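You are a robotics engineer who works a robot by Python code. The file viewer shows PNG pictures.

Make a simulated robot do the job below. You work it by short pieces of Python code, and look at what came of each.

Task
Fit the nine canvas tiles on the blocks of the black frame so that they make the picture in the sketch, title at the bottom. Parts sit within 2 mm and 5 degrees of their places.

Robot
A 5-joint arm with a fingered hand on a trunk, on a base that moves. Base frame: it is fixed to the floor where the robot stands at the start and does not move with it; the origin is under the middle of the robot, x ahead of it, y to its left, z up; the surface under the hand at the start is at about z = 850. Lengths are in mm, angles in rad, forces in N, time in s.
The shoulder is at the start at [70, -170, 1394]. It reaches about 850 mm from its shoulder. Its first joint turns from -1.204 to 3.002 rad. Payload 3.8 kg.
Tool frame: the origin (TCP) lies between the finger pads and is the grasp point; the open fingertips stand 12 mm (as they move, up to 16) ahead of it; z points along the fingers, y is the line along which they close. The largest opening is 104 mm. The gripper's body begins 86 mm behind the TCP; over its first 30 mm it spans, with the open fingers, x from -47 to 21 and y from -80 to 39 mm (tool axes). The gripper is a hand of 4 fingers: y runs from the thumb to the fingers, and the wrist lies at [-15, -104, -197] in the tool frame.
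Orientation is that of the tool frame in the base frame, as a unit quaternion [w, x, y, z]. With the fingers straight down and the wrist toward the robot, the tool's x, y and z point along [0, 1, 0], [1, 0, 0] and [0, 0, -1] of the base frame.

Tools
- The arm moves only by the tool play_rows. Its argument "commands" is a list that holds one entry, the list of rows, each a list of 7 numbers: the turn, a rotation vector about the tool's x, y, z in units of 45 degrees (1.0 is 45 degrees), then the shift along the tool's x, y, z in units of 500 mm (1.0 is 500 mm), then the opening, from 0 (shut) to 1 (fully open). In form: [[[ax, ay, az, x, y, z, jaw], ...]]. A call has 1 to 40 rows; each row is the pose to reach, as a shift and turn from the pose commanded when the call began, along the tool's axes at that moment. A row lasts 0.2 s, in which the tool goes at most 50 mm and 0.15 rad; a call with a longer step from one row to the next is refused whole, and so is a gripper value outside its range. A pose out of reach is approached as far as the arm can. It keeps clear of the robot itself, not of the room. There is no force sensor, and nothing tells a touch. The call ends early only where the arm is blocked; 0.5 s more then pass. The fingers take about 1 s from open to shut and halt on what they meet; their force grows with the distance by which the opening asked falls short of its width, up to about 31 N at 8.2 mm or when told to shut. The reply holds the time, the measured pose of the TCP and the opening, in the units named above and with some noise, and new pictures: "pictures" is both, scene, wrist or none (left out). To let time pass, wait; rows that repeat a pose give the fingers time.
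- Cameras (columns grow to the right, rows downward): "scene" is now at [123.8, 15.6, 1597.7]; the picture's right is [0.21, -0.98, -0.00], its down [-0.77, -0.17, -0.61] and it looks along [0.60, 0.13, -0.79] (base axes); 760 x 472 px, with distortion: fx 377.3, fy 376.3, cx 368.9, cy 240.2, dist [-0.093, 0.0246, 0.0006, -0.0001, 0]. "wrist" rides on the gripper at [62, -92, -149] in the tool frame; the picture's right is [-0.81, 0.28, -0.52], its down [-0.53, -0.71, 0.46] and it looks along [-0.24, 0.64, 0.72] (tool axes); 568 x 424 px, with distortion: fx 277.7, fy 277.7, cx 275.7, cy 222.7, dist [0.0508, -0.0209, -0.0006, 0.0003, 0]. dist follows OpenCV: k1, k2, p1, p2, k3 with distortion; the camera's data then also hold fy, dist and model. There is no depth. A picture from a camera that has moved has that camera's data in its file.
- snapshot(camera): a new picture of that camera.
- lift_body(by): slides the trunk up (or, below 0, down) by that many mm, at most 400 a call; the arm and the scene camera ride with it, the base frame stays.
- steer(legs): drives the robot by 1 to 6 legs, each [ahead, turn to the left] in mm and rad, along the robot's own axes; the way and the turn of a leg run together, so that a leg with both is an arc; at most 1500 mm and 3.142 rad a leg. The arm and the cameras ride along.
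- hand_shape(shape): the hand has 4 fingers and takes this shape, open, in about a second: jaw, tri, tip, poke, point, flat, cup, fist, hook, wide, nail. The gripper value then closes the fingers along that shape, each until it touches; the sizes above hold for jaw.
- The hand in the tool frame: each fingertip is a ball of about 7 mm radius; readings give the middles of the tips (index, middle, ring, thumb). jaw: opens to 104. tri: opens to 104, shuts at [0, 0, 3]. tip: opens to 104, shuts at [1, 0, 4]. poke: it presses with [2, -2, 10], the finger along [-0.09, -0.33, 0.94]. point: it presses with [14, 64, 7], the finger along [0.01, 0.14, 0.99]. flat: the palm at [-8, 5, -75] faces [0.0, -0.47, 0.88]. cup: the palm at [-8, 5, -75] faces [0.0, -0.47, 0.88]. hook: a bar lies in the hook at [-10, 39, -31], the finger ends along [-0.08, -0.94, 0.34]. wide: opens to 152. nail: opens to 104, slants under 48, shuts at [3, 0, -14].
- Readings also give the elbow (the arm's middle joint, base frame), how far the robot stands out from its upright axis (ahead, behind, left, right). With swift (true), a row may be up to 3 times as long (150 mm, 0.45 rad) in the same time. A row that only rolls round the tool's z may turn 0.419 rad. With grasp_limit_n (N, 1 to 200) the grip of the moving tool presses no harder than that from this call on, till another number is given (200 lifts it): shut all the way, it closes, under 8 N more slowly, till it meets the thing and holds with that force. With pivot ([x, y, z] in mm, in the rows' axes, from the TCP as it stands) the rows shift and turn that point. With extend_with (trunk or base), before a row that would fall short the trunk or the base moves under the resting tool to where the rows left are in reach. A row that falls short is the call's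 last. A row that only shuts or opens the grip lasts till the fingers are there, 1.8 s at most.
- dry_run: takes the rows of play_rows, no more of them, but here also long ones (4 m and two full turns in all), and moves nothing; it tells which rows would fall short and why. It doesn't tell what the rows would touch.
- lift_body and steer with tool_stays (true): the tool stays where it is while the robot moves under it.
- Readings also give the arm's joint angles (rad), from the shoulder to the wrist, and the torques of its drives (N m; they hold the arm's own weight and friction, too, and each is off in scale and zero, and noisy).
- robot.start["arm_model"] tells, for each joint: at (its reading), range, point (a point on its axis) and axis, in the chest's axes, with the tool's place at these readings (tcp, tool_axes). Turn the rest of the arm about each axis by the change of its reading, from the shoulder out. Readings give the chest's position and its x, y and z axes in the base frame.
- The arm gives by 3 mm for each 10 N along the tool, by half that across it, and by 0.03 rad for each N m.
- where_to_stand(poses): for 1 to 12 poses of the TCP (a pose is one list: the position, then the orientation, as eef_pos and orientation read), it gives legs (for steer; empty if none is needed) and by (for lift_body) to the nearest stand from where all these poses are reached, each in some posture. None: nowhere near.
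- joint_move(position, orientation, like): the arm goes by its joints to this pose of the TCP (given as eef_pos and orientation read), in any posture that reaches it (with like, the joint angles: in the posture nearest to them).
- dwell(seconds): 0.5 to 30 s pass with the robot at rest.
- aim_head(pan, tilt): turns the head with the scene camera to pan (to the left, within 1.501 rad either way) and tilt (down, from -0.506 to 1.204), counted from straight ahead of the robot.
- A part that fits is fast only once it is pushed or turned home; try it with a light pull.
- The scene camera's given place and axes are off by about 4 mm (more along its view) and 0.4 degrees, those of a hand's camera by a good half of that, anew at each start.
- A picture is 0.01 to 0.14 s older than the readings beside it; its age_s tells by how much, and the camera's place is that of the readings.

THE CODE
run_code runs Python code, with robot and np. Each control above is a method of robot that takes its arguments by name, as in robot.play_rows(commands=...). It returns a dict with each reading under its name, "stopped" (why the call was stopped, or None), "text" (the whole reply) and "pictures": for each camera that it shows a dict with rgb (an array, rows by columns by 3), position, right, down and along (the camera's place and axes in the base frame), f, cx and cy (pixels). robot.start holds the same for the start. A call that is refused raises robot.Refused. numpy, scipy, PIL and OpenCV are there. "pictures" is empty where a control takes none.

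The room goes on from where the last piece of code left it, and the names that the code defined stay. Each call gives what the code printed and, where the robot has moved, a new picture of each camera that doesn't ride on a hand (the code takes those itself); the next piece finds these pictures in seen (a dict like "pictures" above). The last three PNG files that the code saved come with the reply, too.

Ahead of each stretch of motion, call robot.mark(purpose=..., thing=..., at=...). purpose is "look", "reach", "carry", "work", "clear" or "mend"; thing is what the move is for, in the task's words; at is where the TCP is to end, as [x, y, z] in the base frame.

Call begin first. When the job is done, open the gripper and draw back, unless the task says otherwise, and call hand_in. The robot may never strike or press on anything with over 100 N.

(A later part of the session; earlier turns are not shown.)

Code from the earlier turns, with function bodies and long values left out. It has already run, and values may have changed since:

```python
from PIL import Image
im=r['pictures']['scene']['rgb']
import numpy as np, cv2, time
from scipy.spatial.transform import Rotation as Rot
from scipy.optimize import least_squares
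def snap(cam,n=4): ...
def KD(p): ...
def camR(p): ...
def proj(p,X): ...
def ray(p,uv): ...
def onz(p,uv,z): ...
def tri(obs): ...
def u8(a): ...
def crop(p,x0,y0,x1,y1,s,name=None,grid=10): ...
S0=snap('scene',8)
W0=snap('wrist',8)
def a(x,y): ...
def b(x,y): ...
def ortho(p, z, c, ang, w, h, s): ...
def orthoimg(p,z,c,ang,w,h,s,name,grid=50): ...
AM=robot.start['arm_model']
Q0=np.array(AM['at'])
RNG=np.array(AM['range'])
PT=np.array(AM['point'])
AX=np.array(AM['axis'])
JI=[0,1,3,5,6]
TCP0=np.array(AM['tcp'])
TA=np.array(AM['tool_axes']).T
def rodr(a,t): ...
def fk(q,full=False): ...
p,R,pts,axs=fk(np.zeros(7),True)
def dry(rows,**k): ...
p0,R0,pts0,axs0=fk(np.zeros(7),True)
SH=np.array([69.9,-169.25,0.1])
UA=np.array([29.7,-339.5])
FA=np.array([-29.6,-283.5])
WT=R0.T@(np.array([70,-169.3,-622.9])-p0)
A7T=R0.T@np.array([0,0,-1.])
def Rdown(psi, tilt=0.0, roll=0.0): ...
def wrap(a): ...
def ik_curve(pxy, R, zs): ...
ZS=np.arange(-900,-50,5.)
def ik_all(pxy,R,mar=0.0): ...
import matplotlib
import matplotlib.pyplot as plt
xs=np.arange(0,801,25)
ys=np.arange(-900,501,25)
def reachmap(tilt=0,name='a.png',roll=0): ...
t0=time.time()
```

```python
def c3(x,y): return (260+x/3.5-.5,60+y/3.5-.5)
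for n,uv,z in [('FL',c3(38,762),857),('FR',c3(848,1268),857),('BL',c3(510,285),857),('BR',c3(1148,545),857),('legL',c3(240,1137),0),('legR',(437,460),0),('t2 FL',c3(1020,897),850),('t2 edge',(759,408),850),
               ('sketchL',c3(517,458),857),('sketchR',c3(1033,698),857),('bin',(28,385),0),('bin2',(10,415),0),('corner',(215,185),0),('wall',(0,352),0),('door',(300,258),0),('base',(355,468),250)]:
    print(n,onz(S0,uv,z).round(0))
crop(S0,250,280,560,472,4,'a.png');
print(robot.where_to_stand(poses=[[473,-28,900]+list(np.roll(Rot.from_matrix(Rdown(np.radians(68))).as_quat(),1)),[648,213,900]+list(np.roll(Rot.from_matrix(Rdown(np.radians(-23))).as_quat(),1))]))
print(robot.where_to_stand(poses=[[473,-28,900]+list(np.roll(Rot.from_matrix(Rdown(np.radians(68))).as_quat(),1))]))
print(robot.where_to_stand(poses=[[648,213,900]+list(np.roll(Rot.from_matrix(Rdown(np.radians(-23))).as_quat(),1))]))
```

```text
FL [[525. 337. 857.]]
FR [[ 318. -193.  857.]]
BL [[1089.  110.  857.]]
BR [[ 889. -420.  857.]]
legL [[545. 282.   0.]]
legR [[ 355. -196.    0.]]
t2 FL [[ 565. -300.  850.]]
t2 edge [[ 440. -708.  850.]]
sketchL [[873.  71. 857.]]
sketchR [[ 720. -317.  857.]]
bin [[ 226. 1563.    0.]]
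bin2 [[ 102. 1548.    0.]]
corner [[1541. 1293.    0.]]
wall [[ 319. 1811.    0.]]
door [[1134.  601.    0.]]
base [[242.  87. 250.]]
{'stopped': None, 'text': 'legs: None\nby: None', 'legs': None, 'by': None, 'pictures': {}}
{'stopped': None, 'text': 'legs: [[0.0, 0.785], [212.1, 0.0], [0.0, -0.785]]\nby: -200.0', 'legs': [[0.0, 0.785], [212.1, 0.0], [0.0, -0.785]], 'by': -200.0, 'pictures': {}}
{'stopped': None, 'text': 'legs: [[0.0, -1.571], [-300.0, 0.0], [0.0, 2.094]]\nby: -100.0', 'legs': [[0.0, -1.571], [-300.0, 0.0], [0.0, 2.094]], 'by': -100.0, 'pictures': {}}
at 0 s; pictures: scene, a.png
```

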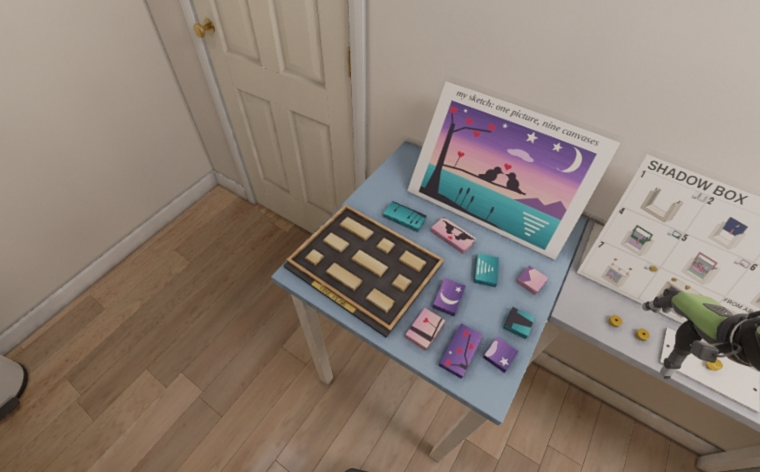

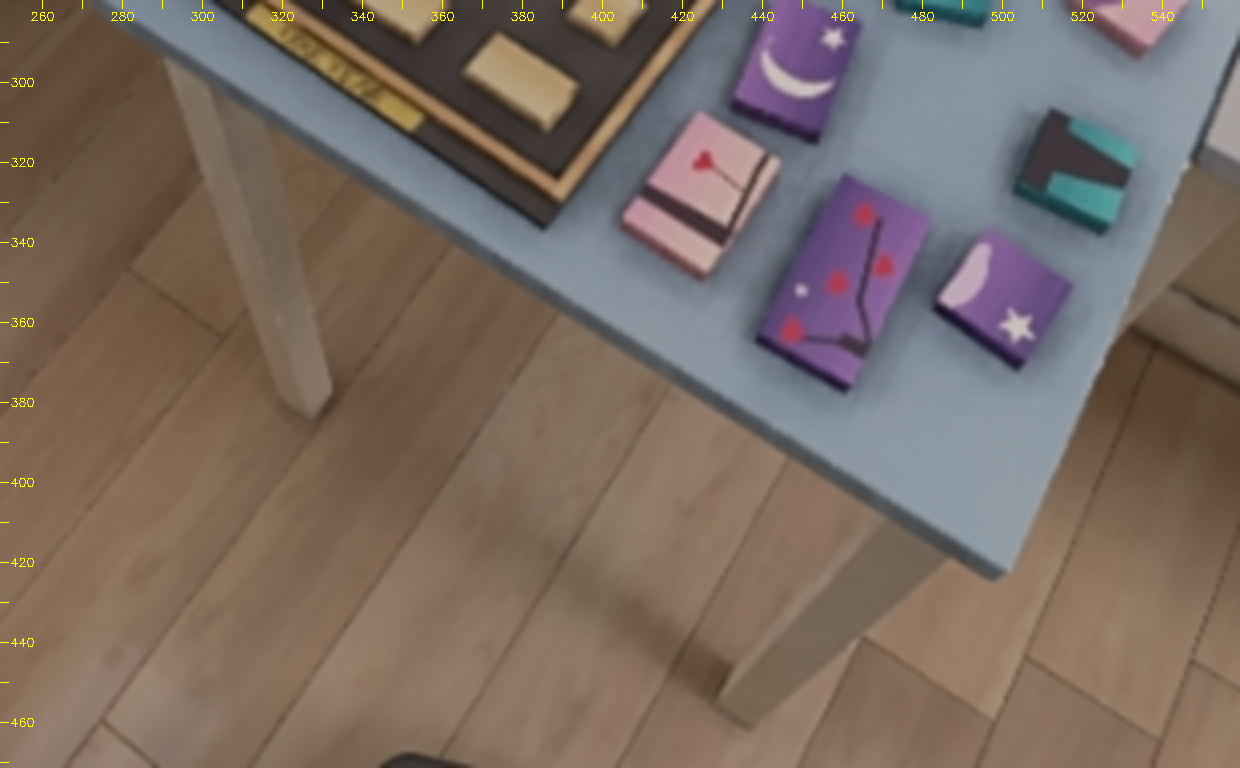

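```python
robot.mark(purpose='look',thing='floor beside the table',at=[464,-402,1028])
r=robot.aim_head(pan=-0.75,tilt=1.204); print(r['text'])
S1=snap('scene',8)
Image.fromarray(u8(cv2.resize(S1['rgb'],None,fx=2,fy=2,interpolation=cv2.INTER_CUBIC))).save('a.png')
print({k:v for k,v in S1.items() if k not in('rgb','reads')})
```

```text
t: 1.6
eef_pos: [464.1, -402.5, 1027.9]
orientation: [0.0, 0.707, 0.707, 0.0]
finger_gap: 103.6
shape: jaw
fingertips: [[6.0, 57.3, 2.6], [-10.6, 59.0, 3.6], [-27.7, 59.5, -0.3], [0.3, -59.7, 2.0]]
joint angles: [-0.925, 2.054, 0.0, 1.888, 0.0, -0.318, 2.054]
joint torques: [9.48, 7.37, -0.03, -1.15, 0.02, -0.34, 0.01]
elbow: [212.6, -472.1, 1465.8]
trunk travel left (down, up): [-846.0, 94.0]
robot x, y, heading: [0.6, 1.9, -0.009]
stands out: [540.0, 272.0, 309.0, 544.0]
chest position: [-1.3, 0.1, 1393.4]
chest axes: [[1.0, 0.0, 0.0], [0.0, 1.0, 0.0003], [0.0, -0.0003, 1.0]]
head pan, tilt: [-0.749, 1.199]
{'position': array([  91.4,  -38.8, 1578.8]), 'right': array([-6.805e-01, -7.327e-01, -2.000e-04]), 'down': array([-0.6829,  0.6343, -0.3624]), 'along': array([ 0.2656, -0.2465, -0.932 ]), 'f': 377.3, 'cx': 368.9, 'cy': 240.2, 'fy': 376.3, 'dist': array([-0.093 ,  0.0246,  0.0006, -0.0001,  0.    ]), 'model': 'radial', 'age_s': 0.045, 'cam': 'scene'}
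at 2 s; pictures: scene, a.png
```

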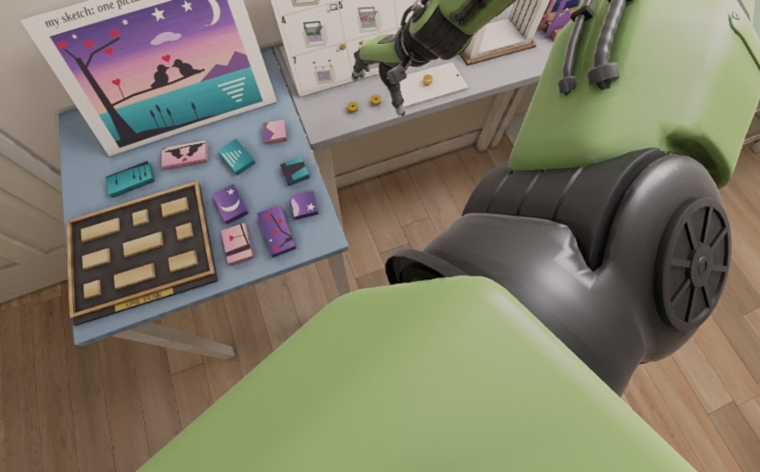

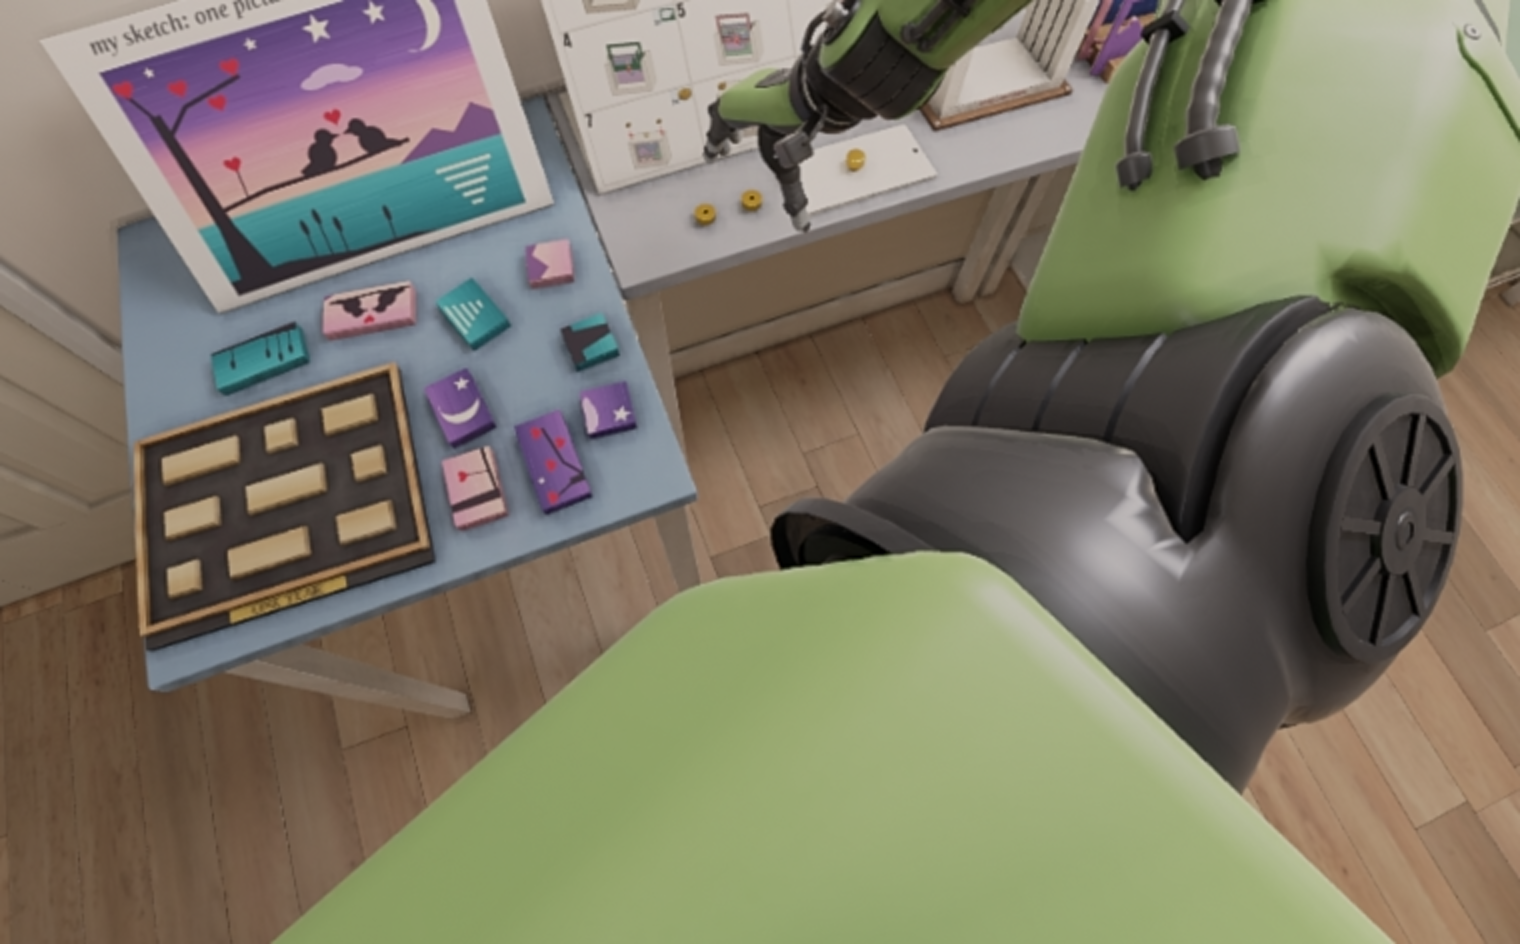

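```python
GX=np.arange(0,801,12.5); GY=np.arange(-900,251,12.5); GP=np.arange(-180,180,5.); GZ=np.arange(-640,-170,10.)
def ik_vec(P,R,sg,br):
    W=P+R@WT-SH; a7=R@A7T
    n=np.cross(W,a7); n*=sg/(np.linalg.norm(n,axis=-1,keepdims=True)+1e-12)
    q2=np.arccos(np.clip(-n[...,1],-1,1))*(1 if br==0 else -1); s=1 if br==0 else -1
    q1=np.arctan2(-n[...,0]*s,n[...,2]*s); q1=np.where(q1<-2.2,q1+2*np.pi,q1)
    ex=np.stack([np.cos(q1),0*q1,np.sin(q1)],-1); ez=np.cross(ex,-n)
    w0=(W*ex).sum(-1)-UA[0]; w1=(W*ez).sum(-1)-UA[1]
    res=np.hypot(w0,w1)-np.linalg.norm(FA)
    q4=wrap(np.arctan2(w1,w0)-np.arctan2(FA[1],FA[0])); tot=np.arctan2(ex@a7,-(ez@a7)); q6=wrap(tot-q4)
    xv=ex*np.cos(tot)[...,None]+ez*np.sin(tot)[...,None]; q7=np.arctan2(xv@R[:,0],-n@R[:,0])
    return res,np.stack([q1,q2,q4,q6,q7],-1)
LO=RNG[JI,0]; HI=RNG[JI,1]
def table(tilt=0.):
    TZ=np.full((len(GP),len(GX),len(GY)),np.nan,np.float32); TQ=np.full(TZ.shape+(5,),np.nan,np.float32); TM=np.full(TZ.shape,-1.,np.float32)
    P=np.stack(np.meshgrid(GX,GY,GZ,indexing='ij'),-1)
    for k,psi in enumerate(GP):
        R=Rdown(np.radians(psi),tilt)
        for sg in(1,-1):
            for br in(0,1):
                res,q=ik_vec(P,R,sg,br)
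                i,j,l=np.nonzero(res[...,:-1]*res[...,1:]<0)
                t=res[i,j,l]/(res[i,j,l]-res[i,j,l+1]); qa=q[i,j,l]; qb=q[i,j,l+1]
                qq=qa+(qb-qa)*t[:,None]; m=np.minimum(qq-LO,HI-qq).min(1); m[np.abs(qa-qb).max(1)>0.5]=-1
                z=GZ[l]+10*t; o=np.argsort(m); o=o[m[o]>0]
                o=o[m[o]>TM[k,i[o],j[o]]]
                TZ[k,i[o],j[o]]=z[o]; TQ[k,i[o],j[o]]=qq[o]; TM[k,i[o],j[o]]=m[o]
    return TZ,TQ,TM
t0=time.time(); TZ,TQ,TM=table(); print(time.time()-t0)
# polar view: radius against yaw relative to the bearing
RR=np.arange(400,860,10.); PH=np.arange(-180,180,5.); BE=np.arange(-90,20,2.5)
def look(x,y,psi,T):
    i=np.rint((x-GX[0])/12.5).astype(int); j=np.rint((y-GY[0])/12.5).astype(int); k=np.rint((psi+180)/5).astype(int)%72
    ok=(i>=0)&(i<len(GX))&(j>=0)&(j<len(GY)); return np.where(ok,T[k,np.clip(i,0,len(GX)-1),np.clip(j,0,len(GY)-1)],0)
OK=((TM>0.06)&(TZ>-560)&(TZ<-200)).astype(np.float32)
r_,f_,b_=np.meshgrid(RR,PH,BE,indexing='ij')
cnt=look(r_*np.cos(np.radians(b_)),r_*np.sin(np.radians(b_)),f_+b_,OK).sum(-1)*2.5
print('     '+''.join(f'{int(f):5d}' for f in PH[::2]))
for i in range(0,len(RR),2): print(f'{int(RR[i]):5d}'+''.join(f'{int(c):5d}' if c else '    .' for c in cnt[i,::2]))
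```

```text
43.37453317642212
      -180 -170 -160 -150 -140 -130 -120 -110 -100  -90  -80  -70  -60  -50  -40  -30  -20  -10    0   10   20   30   40   50   60   70   80   90  100  110  120  130  140  150  160  170
  400    .    .    .    .    .    .    .    .    .    .    .    .    5   10   17   15    .    .    .    .   12   10    5   12   20   25   37   27   25   20   17   12   10    5    2    .
  420    .    .    .    .    .    .    .    .    .    .    .    .    .    7   12   25    7    .    .    .   22    7    7   17   22   37   42   32   22   20   17   12   12    5    2    5
  440    .    .    .    .    .    .    .    .    .    .    .    2    2    5   12   27   22   12    2    7   25   12   12   20   35   40   42   42   25   22   17   15   12    5    2    .
  460    5    .    .    .    .    .    .    .    .    .    .    2    5    7   12   22   30   22   20   17   15   20   20   35   37   40   42   45   25   22   17   12   10    5    2    .
  480    5    .    .    .    .    .    .    .    .    .    .    .    5    5   12   22   32   30   25   25   17   30   32   35   40   37   40   47   32   22   20   12   10    5    2    .
  500    2    .    .    .    .    .    .    .    .    .    .    .    5    7   15   17   27   35   27   27   15   37   30   35   40   40   42   47   30   20   17   12    7    7    2    .
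  520    .    .    .    .    .    .    .    .    .    .    .    .    2    7   12   15   27   40   32   30   12   42   32   37   40   40   42   45   40   20   20   12   10    7    2    .
  540    .    .    .    .    .    .    .    .    .    .    2    .    5   10   10   17   22   30   35   22   20   40   35   37   40   42   42   47   52   25   17   15   12    7    2    .
  560    .    .    .    .    2    .    .    .    .    2    .    2    5    7   10   17   22   27   27   12   22   37   35   40   40   40   45   45   52   27   17   12   10    5    2    .
  580    .    .    .    2    2    .    2    .    2    2    2    5    5   10   10   15   20   25   20    7   22   40   37   40   42   42   45   52   52   30   20   15   10    5    2    .
  600    .    .    .    2    5    5    .    2    .    2    5    5    5   10   12   17   20   20   15   12   25   40   37   37   40   42   45   52   57   30   22   12   10    5    2    .
  620    .    .    .    .    7    2    5    2    2    2    2    5    5    7   10   15   15   20   15    7   20   40   40   42   45   45   50   55   55   40   20   12    7    5    2    .
  640    .    .    .    .    2    5    7    5    2    2    5    5    7   10   10   15   12   17   17    5   30   42   42   45   42   47   55   55   52   45   20   10    7    5    .    .
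  660    .    .    .    2    2    7    5    7    5    5    5    5    5    7   12   12   12   17   12   10   30   42   42   45   45   55   55   52   52   47   17   12    7    5    .    .
  680    .    .    .    .    2    2    5    7    7    5    7    7   10    7   12   12   12   17   17    5   30   45   45   47   50   55   55   50   47   47   25   10    5    .    .    .
  700    .    .    .    .    .    2    5   10   10   12    7    7    7   10   12   12   12   10    7    7   30   47   52   52   55   55   50   47   45   45   25   10    2    .    .    .
  720    .    .    .    .    .    2    5    7    7   12   12   10   10   10   10   12   12   10   10   10   27   52   57   57   55   52   47   45   42   32   27    .    .    .    .    .
  740    .    .    .    .    .    .    2    7   10   12   12   15   10   12   12   15   12   10   10   10   27   57   57   55   52   47   45   40   30   25    .    .    .    .    .    .
  760    .    .    .    .    .    .    5    5   10   10   10   12   17   12   10   17   12   12   12    2   20   57   55   52   47   45   40   32   12    .    .    .    .    .    .    .
  780    .    .    .    .    .    .    .    7    7   12   12   10   15   17   15   15   12   17   10    5   17   55   55   50   47   40   30    5    .    .    .    .    .    .    .    .
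  800    .    .    .    .    .    .    .    .    .    7    7   12   12   15   17   17   17   17    5    2   15   52   50   47   42   27   12    .    .    .    .    .    .    .    .    .
  820    .    .    .    .    .    .    .    .    .    .   10   12   10   12   15   12   15   15    2    2    7   50   47   42   22    7    .    .    .    .    .    .    .    .    .    .
  840    .    .    .    .    .    .    .    .    .    .    .    7   10   10   12   12   12    7    2    .    2   35   42   27    5    .    .    .    .    .    .    .    .    .    .    .
at 2 s; pictures: none, as the robot has not moved
```

```python
def q7(q5):
    q=np.zeros(7); q[JI]=q5; return q
def relrow(pa,Ra,pb,Rb,jaw):
    return [float(v) for v in np.r_[Rot.from_matrix(Ra.T@Rb).as_rotvec()/(np.pi/4),Ra.T@(pb-pa)/500,jaw]]
def short(r): return r['text'].split('\n')[0][:330]
for d in (1,2,4,8,16,30):
    print('down',d,dry([[0,0,0,0,0,d/500,1]])['text'][:400].replace('\n',' | '))
for d in (0.01,0.02,0.04,0.08):
    print('yaw',d,short(dry([[0,0,d/0.7854,0,0,0,1]])))
qc=Q0.copy(); pa,Ra=fk(qc)
for tgt in [(500,-400,60),(450,-450,85),(550,-300,0),(400,-250,30),(350,-250,60),(450,-480,-90),(560,-380,-60),(600,-250,-30),(400,-550,-120)]:
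    for z,q,m in ik_all(tgt[:2],Rdown(np.radians(tgt[2]))):
        if z<-630: continue
        rows=[relrow(pa,Ra,*fk(qc+(q-qc)*t),1) for t in np.linspace(0,1,31)[1:]]
        print(tgt,round(z),q[JI].round(2),'elbow',fk(q,True)[2][2].round(0),short(dry(rows)))
```

```text
down 1 every row is in reach | fingertips at the last pose, as now bent (base frame): [[522.0, -396.0, 1024.0], [523.0, -413.0, 1023.0], [523.0, -430.0, 1027.0], [405.0, -402.0, 1025.0]]
down 2 every row is in reach | fingertips at the last pose, as now bent (base frame): [[522.0, -396.0, 1023.0], [523.0, -413.0, 1022.0], [523.0, -430.0, 1026.0], [405.0, -402.0, 1024.0]]
down 4 would fall short: row 1 (row 1: the arm can't take that pose from this posture; short by 3.0 mm and 0.0 rad; no clear posture reaches the last pose from here; it does with the tool turned by [0.192, 0.192, 0.0] rad about the base axes; with extend_with the robot looks for a place from which the rows are in reach) | fingertips at the last pose, as now bent (base frame): [[522.0, -396.0, 1021.0], [523
down 8 would fall short: row 1 (row 1: the arm can't take that pose from this posture; short by 7.0 mm and 0.0 rad; no clear posture reaches the last pose from here; it does with the tool turned by [0.192, 0.192, 0.0] rad about the base axes; with extend_with the robot looks for a place from which the rows are in reach) | fingertips at the last pose, as now bent (base frame): [[522.0, -396.0, 1017.0], [523
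down 16 would fall short: row 1 (row 1: the arm can't take that pose from this posture; short by 15.0 mm and 0.0 rad; no clear posture reaches the last pose from here; it does with the tool turned by [-0.262, 0.0, 0.0] rad about the base axes; with extend_with the robot looks for a place from which the rows are in reach) | fingertips at the last pose, as now bent (base frame): [[522.0, -396.0, 1009.0], [523
down 30 would fall short: row 1 (row 1: the arm can't take that pose from this posture; short by 29.0 mm and 0.0 rad; no clear posture reaches the last pose from here; with extend_with the robot looks for a place from which the rows are in reach) | fingertips at the last pose, as now bent (base frame): [[522.0, -396.0, 995.0], [523.0, -413.0, 994.0], [523.0, -430.0, 998.0], [405.0, -402.0, 996.0]]
yaw 0.01 every row is in reach
yaw 0.02 every row is in reach
yaw 0.04 every row is in reach
yaw 0.08 every row is in reach
(500, -400, 60) -223 [-0.74  2.21  1.43  0.85  1.4 ] elbow [ 228. -442.  130.] every row is in reach
(450, -450, 85) -267 [-0.95  2.19  1.19  1.21  0.91] elbow [ 246. -446.   90.] every row is in reach
(400, -250, 30) -319 [-0.79  2.13  2.3  -0.37  1.73] elbow [ 219. -457.  105.] every row is in reach
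(350, -250, 60) -361 [-0.91  2.03  2.19  0.    1.17] elbow [ 206. -474.   70.] every row is in reach
(450, -480, -90) -390 [ 0.22  0.66  1.68 -1.85  1.44] elbow [ 157. -377. -256.] every row is in reach
(400, -550, -120) -490 [ 0.26  0.64  1.19 -1.71  1.84] elbow [ 168. -373. -255.] every row is in reach
at 2 s; pictures: scene
```

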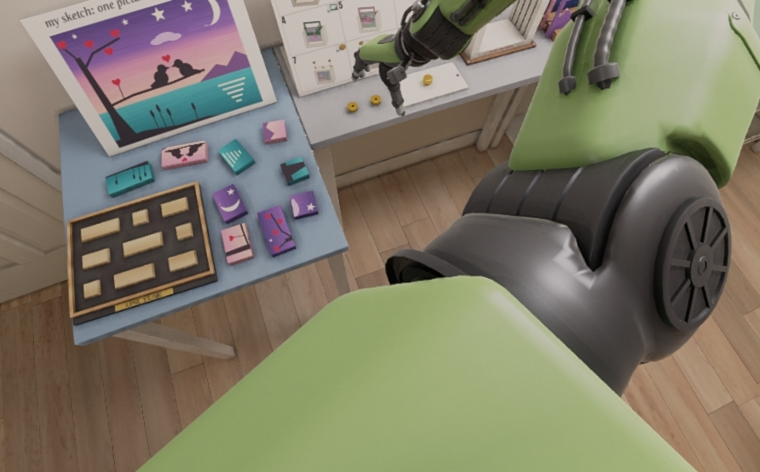

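```python
from scipy.ndimage import map_coordinates, gaussian_filter1d
rad=np.radians; deg=np.degrees
# name: size class, row (0 top), column order
TILES={'hearts':(2,0,0),'cloud':(0,0,1),'moon':(1,0,2),'trunk':(1,1,0),'birds':(2,1,1),'mount':(0,1,2),'root':(0,2,0),'reeds':(2,2,1),'refl':(1,2,2)}
PAR=dict(zt=857.,T=15.,W=48.,L0=48.,L1=72.,L2=96.,fx=606.,fy=120.,fa=rad(-23),zp=863.,zb=872.,bm=10.,gx=16.,gy=16.,ri=12.5,rw=7.,zr=872.)
for n,(x,y,a_) in dict(reeds=(768,63,161),birds=(735,-65,148),refl=(650,-150,88),mount=(643,-255,-123),root=(530,-224,-109),moon=(562,-71,-100),trunk=(473,-28,68),hearts=(442,-105,70),cloud=(448,-185,-120)).items():
    PAR[n+'.x']=float(x);PAR[n+'.y']=float(y);PAR[n+'.a']=rad(a_)
for c in('scene','wrist'):
    for i in range(6): PAR[f'{c}{i}']=0.
def fixcam(p,P=None):
    P=P or PAR; c=p['cam']; d=np.array([P[f'{c}{i}'] for i in range(6)]); R=camR(p)
    q=dict(p); q['position']=p['position']+R.T@d[:3]; R2=Rot.from_rotvec(d[3:]).as_matrix().T@R
    if 'vid' in p and f"v{p['vid']}.0" in P:
        e=np.array([P[f"v{p['vid']}.{i}"] for i in range(6)]); q['position']=q['position']+e[:3]; R2=R2@Rot.from_rotvec(e[3:]).as_matrix().T
    q['right'],q['down'],q['along']=R2; return q
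def axes(a): return np.array([np.sin(a),-np.cos(a),0]),np.array([np.cos(a),np.sin(a),0])   # right, up
def slot(n,P=None):
    P=P or PAR; s,row,col=TILES[n]
    Ls=[P['L%d'%TILES[m][0]] for m in sorted([m for m in TILES if TILES[m][1]==row],key=lambda m:TILES[m][2])]
    tot=sum(Ls)+2*P['gx']; u=-tot/2+sum(Ls[:col])+col*P['gx']+Ls[col]/2; v=(1-row)*(P['W']+P['gy'])
    r,f=axes(P['fa']); return np.array([P['fx'],P['fy'],0])+u*r+v*f
def boxpts(c,a,L,W,z0,z1):
    r,f=axes(a); c=np.array([c[0],c[1],0.]); b=np.array([c+sx*L/2*r+sy*W/2*f for sx,sy in((-1,-1),(1,-1),(1,1),(-1,1))])
    return np.vstack([b+[0,0,z1],b+[0,0,z0]])
def objpts(o,P):
    kind,n=o
    if kind=='tile': return boxpts((P[n+'.x'],P[n+'.y']),P[n+'.a'],P['L%d'%TILES[n][0]],P['W'],P['zt'],P['zt']+P['T'])
    if kind=='block': return boxpts(slot(n,P),P['fa'],P['L%d'%TILES[n][0]]-2*P['bm'],P['W']-2*P['bm'],P['zp'],P['zb'])
    if kind=='set': 
        c=slot(n,P); r,f=axes(P['fa']); c=c+P.get(n+'.du',0)*r+P.get(n+'.dv',0)*f; z=P['zp']+P.get(n+'.dz',0)
        return boxpts(c,P['fa']+P.get(n+'.da',0),P['L%d'%TILES[n][0]],P['W'],z,z+P['T'])
    if kind=='rim':
        L=P['L0']+P['L1']+P['L2']+2*P['gx']+2*P['ri']; W=3*P['W']+2*P['gy']+2*P['ri']; e=2*P['rw'] if n=='out' else 0
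        return boxpts((P['fx'],P['fy']),P['fa'],L+e,W+e,P['zp'],P['zr'])
def vis_edges(o,V,cam):
    E=[]; c=V.mean(0); vis=[]
    for i in range(4):
        j=(i+1)%4; m=(V[i]+V[j]+V[i+4]+V[j+4])/4; nrm=m-c; nrm/=np.linalg.norm(nrm); d=cam-m; s=nrm@d/np.linalg.norm(d)
        if o==('rim','in'): s=-s
        vis.append(s)
    for i in range(4):
        j=(i+1)%4
        if vis[i]<-0.01: E.append((i,j,'sil'))
        elif vis[i]>0.06: E.append((i,j,'crease')); E.append((i+4,j+4,'bot'))
    if o[0]!='rim':
      for i in range(4):
        if vis[i]*vis[i-1]<0 and min(abs(vis[i]),abs(vis[i-1]))>.05: E.append((i,i+4,'vert'))
    return E
def inpoly(uv,polys):
    return any(cv2.pointPolygonTest(np.array(pl,np.float32),(float(uv[0]),float(uv[1])),False)>=0 for pl in polys)
def measure(p,o,V,rng=3.,kinds=('sil','bot','vert'),chunk=6.,ming=4.,mask=None,cam=None):
    cam=cam or fixcam(p); out=[]; H,Wd=p['rgb'].shape[:2]; ss=np.arange(-rng-2,rng+2.01,.25)
    for i,j,k in vis_edges(o,V,cam['position']):
        if k not in kinds: continue
        if min((V[i]-cam['position'])@cam['along'],(V[j]-cam['position'])@cam['along'])<40: continue
        a_,b_=proj(cam,V[[i,j]]); ln=np.linalg.norm(b_-a_)
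        if ln<6 or ln>900: continue
        t0=max(2.5/ln,0.04); nch=max(1,int(ln*(1-2*t0)/chunk)); ed=np.linspace(t0,1-t0,nch+1)
        for c in range(nch):
            ts=np.linspace(ed[c],ed[c+1],7); uv=proj(cam,V[i]+ts[:,None]*(V[j]-V[i])); d=uv[-1]-uv[0]; d/=np.linalg.norm(d); nr=np.array([-d[1],d[0]])
            if uv.min()<rng+3 or uv[:,0].max()>Wd-rng-4 or uv[:,1].max()>H-rng-4: continue
            if mask is not None and mask[np.rint(uv[:,1]).astype(int),np.rint(uv[:,0]).astype(int)].any(): continue
            G=uv[:,None,:]+ss[None,:,None]*nr
            pr=np.stack([map_coordinates(p['rgb'][...,ch],[G[...,1],G[...,0]],order=1).mean(0) for ch in range(3)],-1)
            g=np.linalg.norm(gaussian_filter1d(pr,2.2,axis=0,order=1,mode='nearest'),axis=1)*4
            cand=[m for m in range(1,len(ss)-1) if abs(ss[m])<=rng and g[m]>=g[m-1] and g[m]>g[m+1] and g[m]>ming]
            if not cand: continue
            m=max(cand,key=lambda m:g[m]*np.exp(-.5*(ss[m]/(rng*.8))**2))
            off=ss[m]+.25*.5*(g[m-1]-g[m+1])/(g[m-1]-2*g[m]+g[m+1])
            out.append((i,j,ts[3],*(uv[3]+off*nr),*nr,g[m]))
    return np.array(out).reshape(-1,8)
def eres(cam,V,M):
    X=V[M[:,0].astype(int)]*(1-M[:,2:3])+V[M[:,1].astype(int)]*M[:,2:3]
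    return ((proj(cam,X)-M[:,3:5])*M[:,5:7]).sum(1)
def draw(p,objs,name,box=None,s=3,meas=None,Vs=None):
    cam=fixcam(p); H,Wd=p['rgb'].shape[:2]; x0,y0,x1,y1=box or (0,0,Wd,H); im=crop(p,x0,y0,x1,y1,s,grid=20)
    f=lambda uv:np.rint(((uv-[x0,y0])+.5)*s*8-4).astype(np.int32)
    for o,V in [(o,objpts(o,PAR)) for o in objs]+(Vs or []):
        for i,j,k in vis_edges(o,V,cam['position']):
            X=V[i]+np.linspace(0,1,8)[:,None]*(V[j]-V[i])
            if ((X-cam['position'])@cam['along']).min()<40: continue
            uv=proj(cam,X)
            if np.abs(uv).max()<1500: cv2.polylines(im,[f(uv)],False,(0,255,0),1,cv2.LINE_AA,3)
    for M in meas or []:
        for m in M: cv2.circle(im,tuple(int(v) for v in f(m[3:5])),10,(255,0,0),-1,cv2.LINE_AA,3)
    if name: Image.fromarray(im).save(name)
    return im
BLK=[('block',n) for n in TILES]; TIL=[('tile',n) for n in TILES]; RIM=[('rim','in'),('rim','out')]
draw(S0,BLK+TIL+RIM,'a.png',(270,185,560,390),5); draw(S1,BLK+TIL+RIM,'b.png',(55,105,335,330),5); draw(W0,BLK+TIL+RIM,'c.png',(0,0,240,260),4);
```

```text
at 2 s; pictures: a.png, b.png, c.png
```

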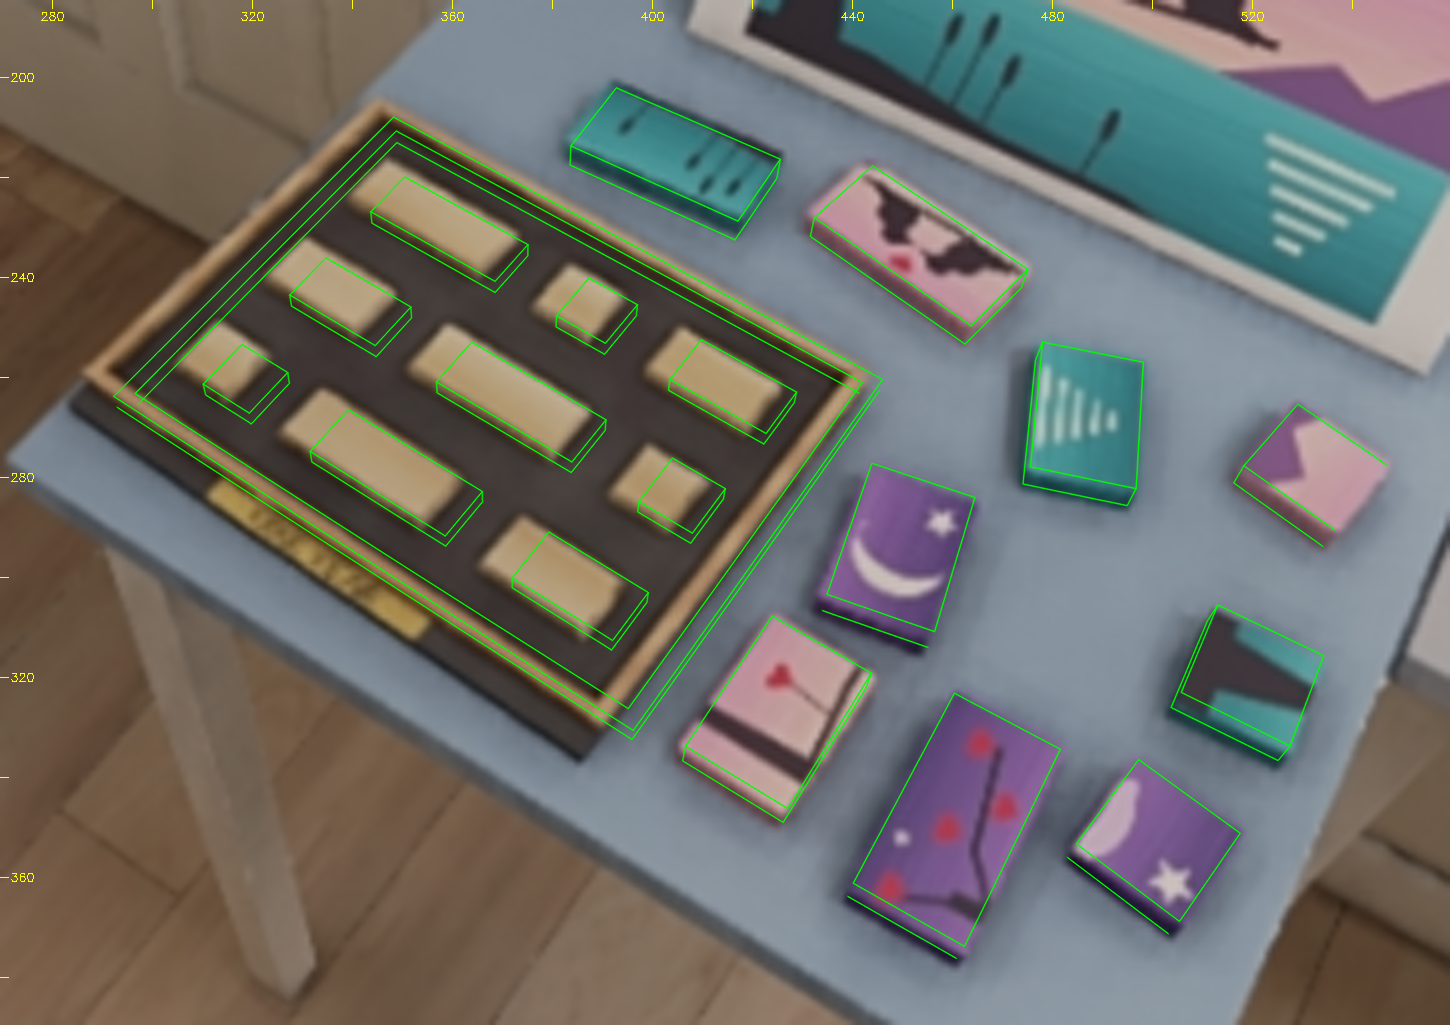

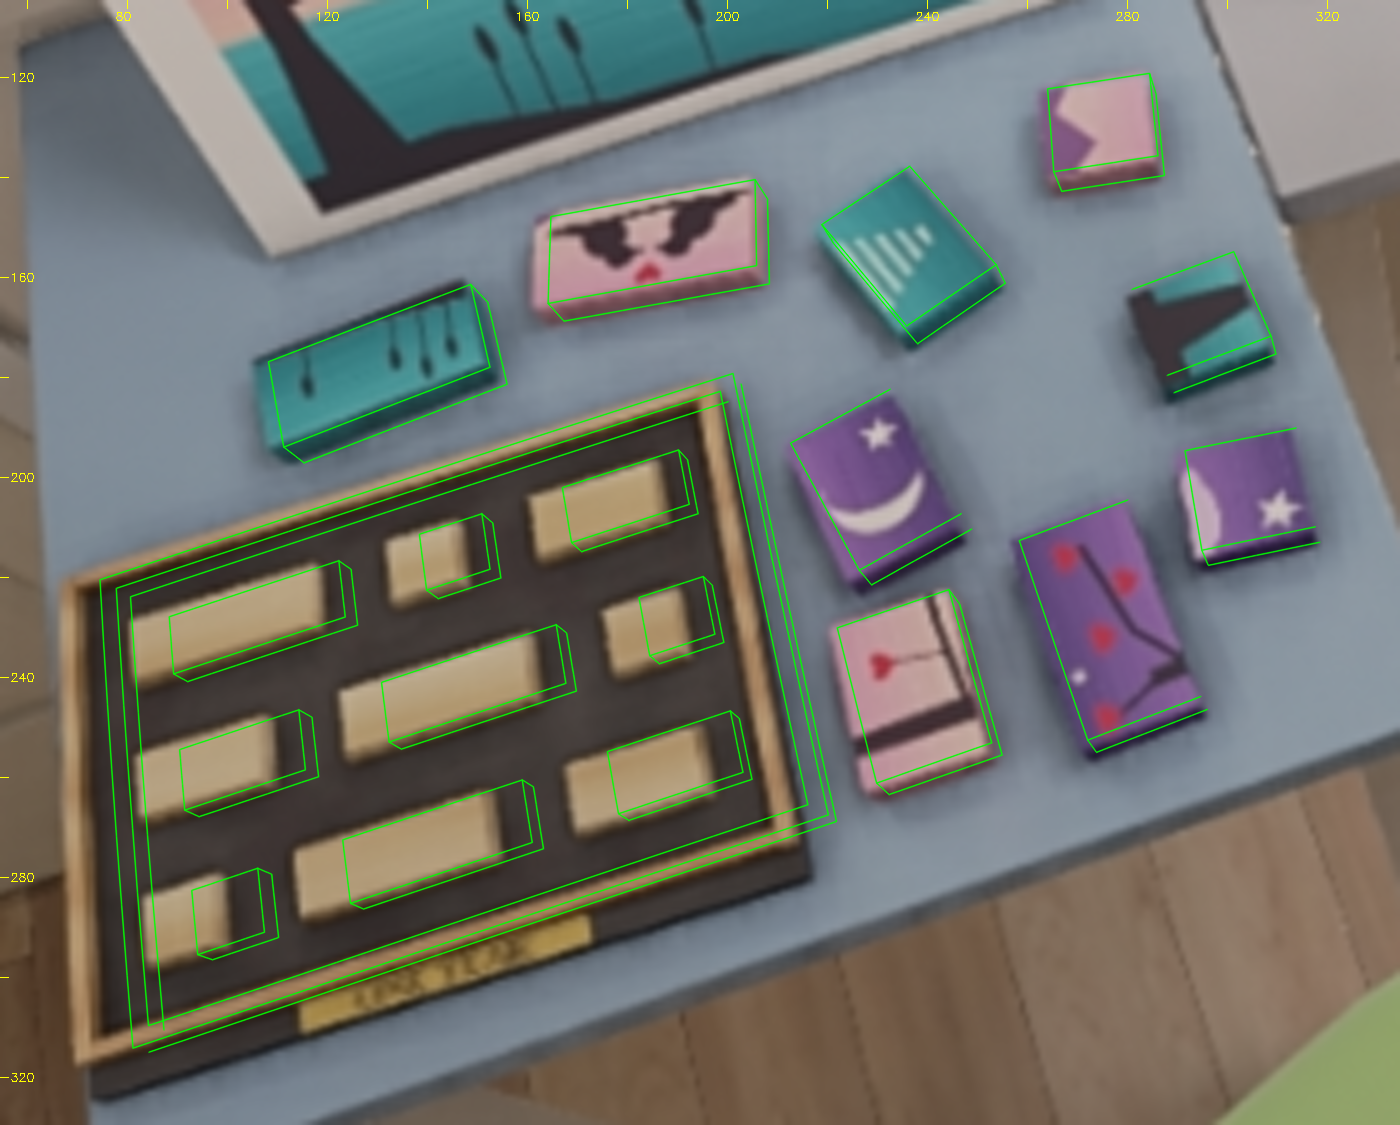

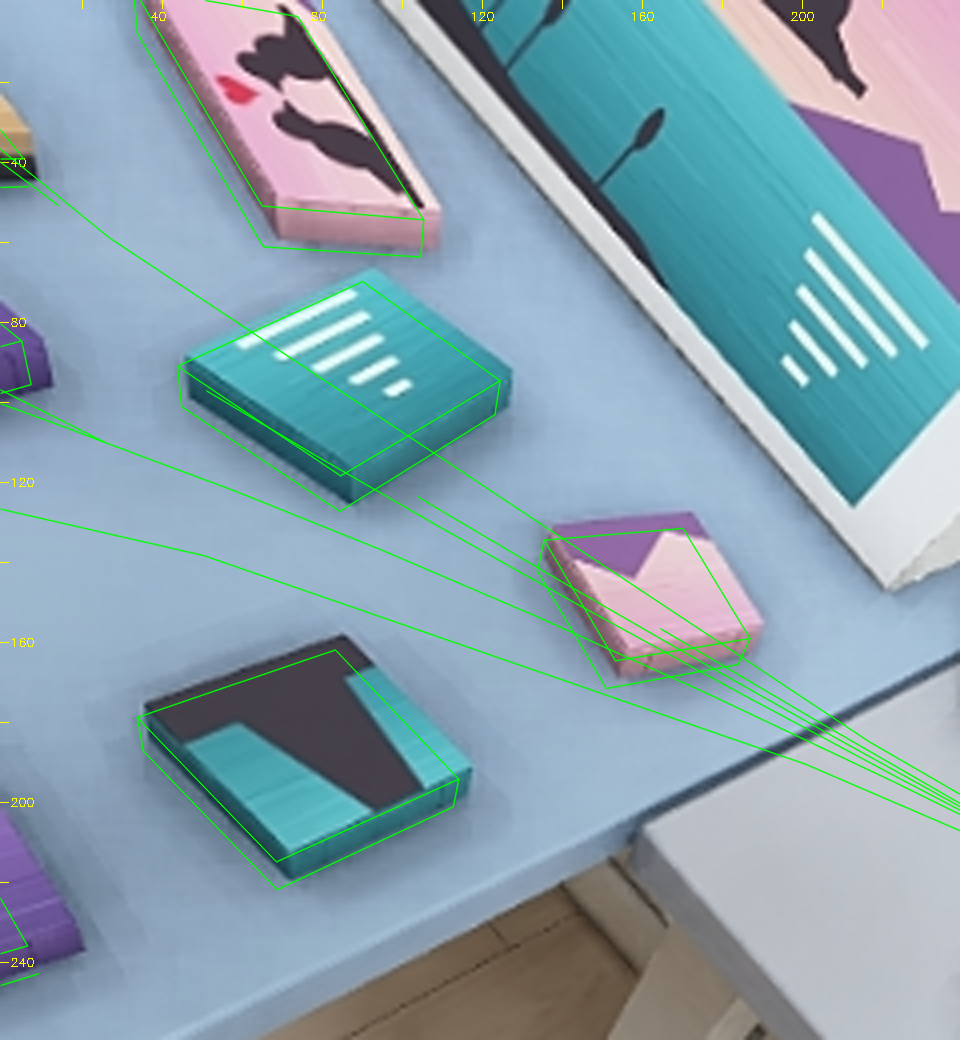

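```python
def proj(p,X):
    X=np.asarray(X,float); sh=X.shape[:-1]
    Y=(X.reshape(-1,3)-p['position'])@np.array([p['right'],p['down'],p['along']]).T
    z=np.maximum(Y[:,2],1.); x=Y[:,0]/z; y=Y[:,1]/z; k1,k2,p1,p2,k3=p['dist']; r2=np.minimum(x*x+y*y,2.2)
    rd=1+k1*r2+k2*r2*r2+k3*r2**3
    xd=x*rd+2*p1*x*y+p2*(r2+2*x*x); yd=y*rd+p1*(r2+2*y*y)+2*p2*x*y
    return np.stack([p['f']*xd+p['cx'],p['fy']*yd+p['cy']],-1).reshape(sh+(2,))
PRI={}
for i in range(3): PRI[f'scene{i}']=(0,4.); PRI[f'wrist{i}']=(0,2.2); PRI[f'scene{i+3}']=(0,.006); PRI[f'wrist{i+3}']=(0,.0035)
PRI.update(T=(15,3),zt=(853,10),ri=(12,5),rw=(7,3),zp=(862,10),zb=(871,10),zr=(871,10),bm=(10,3))
def bundle(obs,free,verbose=True,fs=0.5):
    # obs: list of (view, [(obj,M)], weight)
    x0=np.array([PAR[k] for k in free]); sc=np.array([0.005 if (k.endswith('.a') or k.endswith('.da') or k=='fa' or k[-1] in '345' and k[0] in 'swv') else 1. for k in free])
    def f(x):
        P=dict(PAR); P.update(zip(free,x0+x*sc)); R=[]; cache={}
        for p,ms,w in obs:
            cam=fixcam(p,P); Xs=[];Ms=[]
            for o,M in ms:
                if not len(M): continue
                if o not in cache: cache[o]=objpts(o,P)
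                V=cache[o]; Xs.append(V[M[:,0].astype(int)]*(1-M[:,2:3])+V[M[:,1].astype(int)]*M[:,2:3]); Ms.append(M)
            if not Xs: continue
            M=np.vstack(Ms); e=((proj(cam,np.vstack(Xs))-M[:,3:5])*M[:,5:7]).sum(1)
            R.append(w*np.sign(e)*np.sqrt(fs*fs*np.log1p((e/fs)**2))/0.5)
        R.append(np.array([(P[k]-PRI[k][0])/PRI[k][1] for k in free if k in PRI])); R.append(x*0.02)
        return np.concatenate(R)
    s=least_squares(f,np.zeros(len(free)),method='trf',max_nfev=30,diff_step=None); PAR.update(zip(free,x0+s.x*sc))
    C=np.sqrt(np.diag(np.linalg.inv(s.jac.T@s.jac)))*sc
    if verbose: print('n',len(s.fun),'rms',np.sqrt(np.mean(s.fun**2)).round(2))
    return dict(zip(free,C))
def show(keys,C=None): print(', '.join(f"{k}={deg(PAR[k]) if (k.endswith('.a') or k.endswith('.da') or k=='fa' or k[-1] in '345' and k[0] in 'swv') else PAR[k]:.2f}"+(f"±{C[k]:.2g}" if C and k in C else '') for k in keys))
PAR.update(fx=611.,fy=130.,W=49.5,L0=49.5,L1=73.,L2=97.,gx=15.,gy=15.,bm=9.5,zt=855.,zp=862.,zb=871.,zr=871.)
CAMK=[f'{c}{i}' for c in('scene','wrist') for i in range(6)]; TK=[n+s for n in TILES for s in('.x','.y','.a')]; FK_=['fx','fy','fa']
GK=['zt','T','W','L0','L1','L2','zp','zb','bm','gx','gy','ri','rw','zr']
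def mobs(p,objs,rng,**k):
    cam=fixcam(p); return [(o,measure(p,o,objpts(o,PAR),rng,cam=cam,**(dict(k,kinds=('sil',)) if o[0]=='rim' and p['cam']=='scene' else k))) for o in objs]
for rng,free,fs in [(5,CAMK+TK+FK_,2),(4,CAMK+TK+FK_,1),(2.5,CAMK+TK+FK_+GK,.7),(1.8,CAMK+TK+FK_+GK,.5),(1.5,CAMK+TK+FK_+GK,.5)]:
    obs=[(p,mobs(p,BLK+TIL+(RIM if p is not W0 else []),rng),1) for p in(S0,S1,W0)]
    C=bundle(obs,free,fs=fs)
show(GK+FK_,C); show(CAMK,C); show(TK)
draw(S0,BLK+TIL+RIM,'a.png',(270,185,560,390),5,[M for o,M in obs[0][1]]); draw(S1,BLK+TIL+RIM,'b.png',(55,105,335,330),5); draw(W0,TIL,'c.png',(0,0,240,260),4,[M for o,M in obs[2][1]]);
```

```text
n 610 rms 2.01
n 610 rms 1.4
n 637 rms 0.7
n 646 rms 0.49
n 638 rms 0.42
zt=851.19±2.7, T=16.66±0.42, W=50.48±0.31, L0=50.70±0.35, L1=75.61±0.5, L2=101.90±0.65, zp=874.91±4, zb=872.02±4.2, bm=9.15±0.68, gx=13.32±0.6, gy=14.00±0.45, ri=11.20±0.87, rw=6.68±2.2, zr=867.91±3.9, fx=616.51±3.2, fy=134.01±1.5, fa=-24.10±0.0028
scene0=0.55±1.2, scene1=-2.65±1.7, scene2=0.35±1.9, scene3=0.19±0.0017, scene4=-0.16±0.0016, scene5=-0.20±0.0022, wrist0=-0.55±1.9, wrist1=-0.23±1.6, wrist2=0.62±1.9, wrist3=-0.26±0.0026, wrist4=0.08±0.0029, wrist5=-0.01±0.0023
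hearts.x=449.05, hearts.y=-104.97, hearts.a=71.21, cloud.x=455.93, cloud.y=-185.48, cloud.a=-117.32, moon.x=568.80, moon.y=-68.67, moon.a=-103.46, trunk.x=487.50, trunk.y=-24.04, trunk.a=69.93, birds.x=748.50, birds.y=-60.60, birds.a=148.29, mount.x=653.72, mount.y=-254.31, mount.a=-121.66, root.x=536.43, root.y=-223.02, root.a=-108.30, reeds.x=785.42, reeds.y=72.72, reeds.a=161.48, refl.x=659.13, refl.y=-148.55, refl.a=88.03
at 2 s; pictures: a.png, b.png, c.png
```

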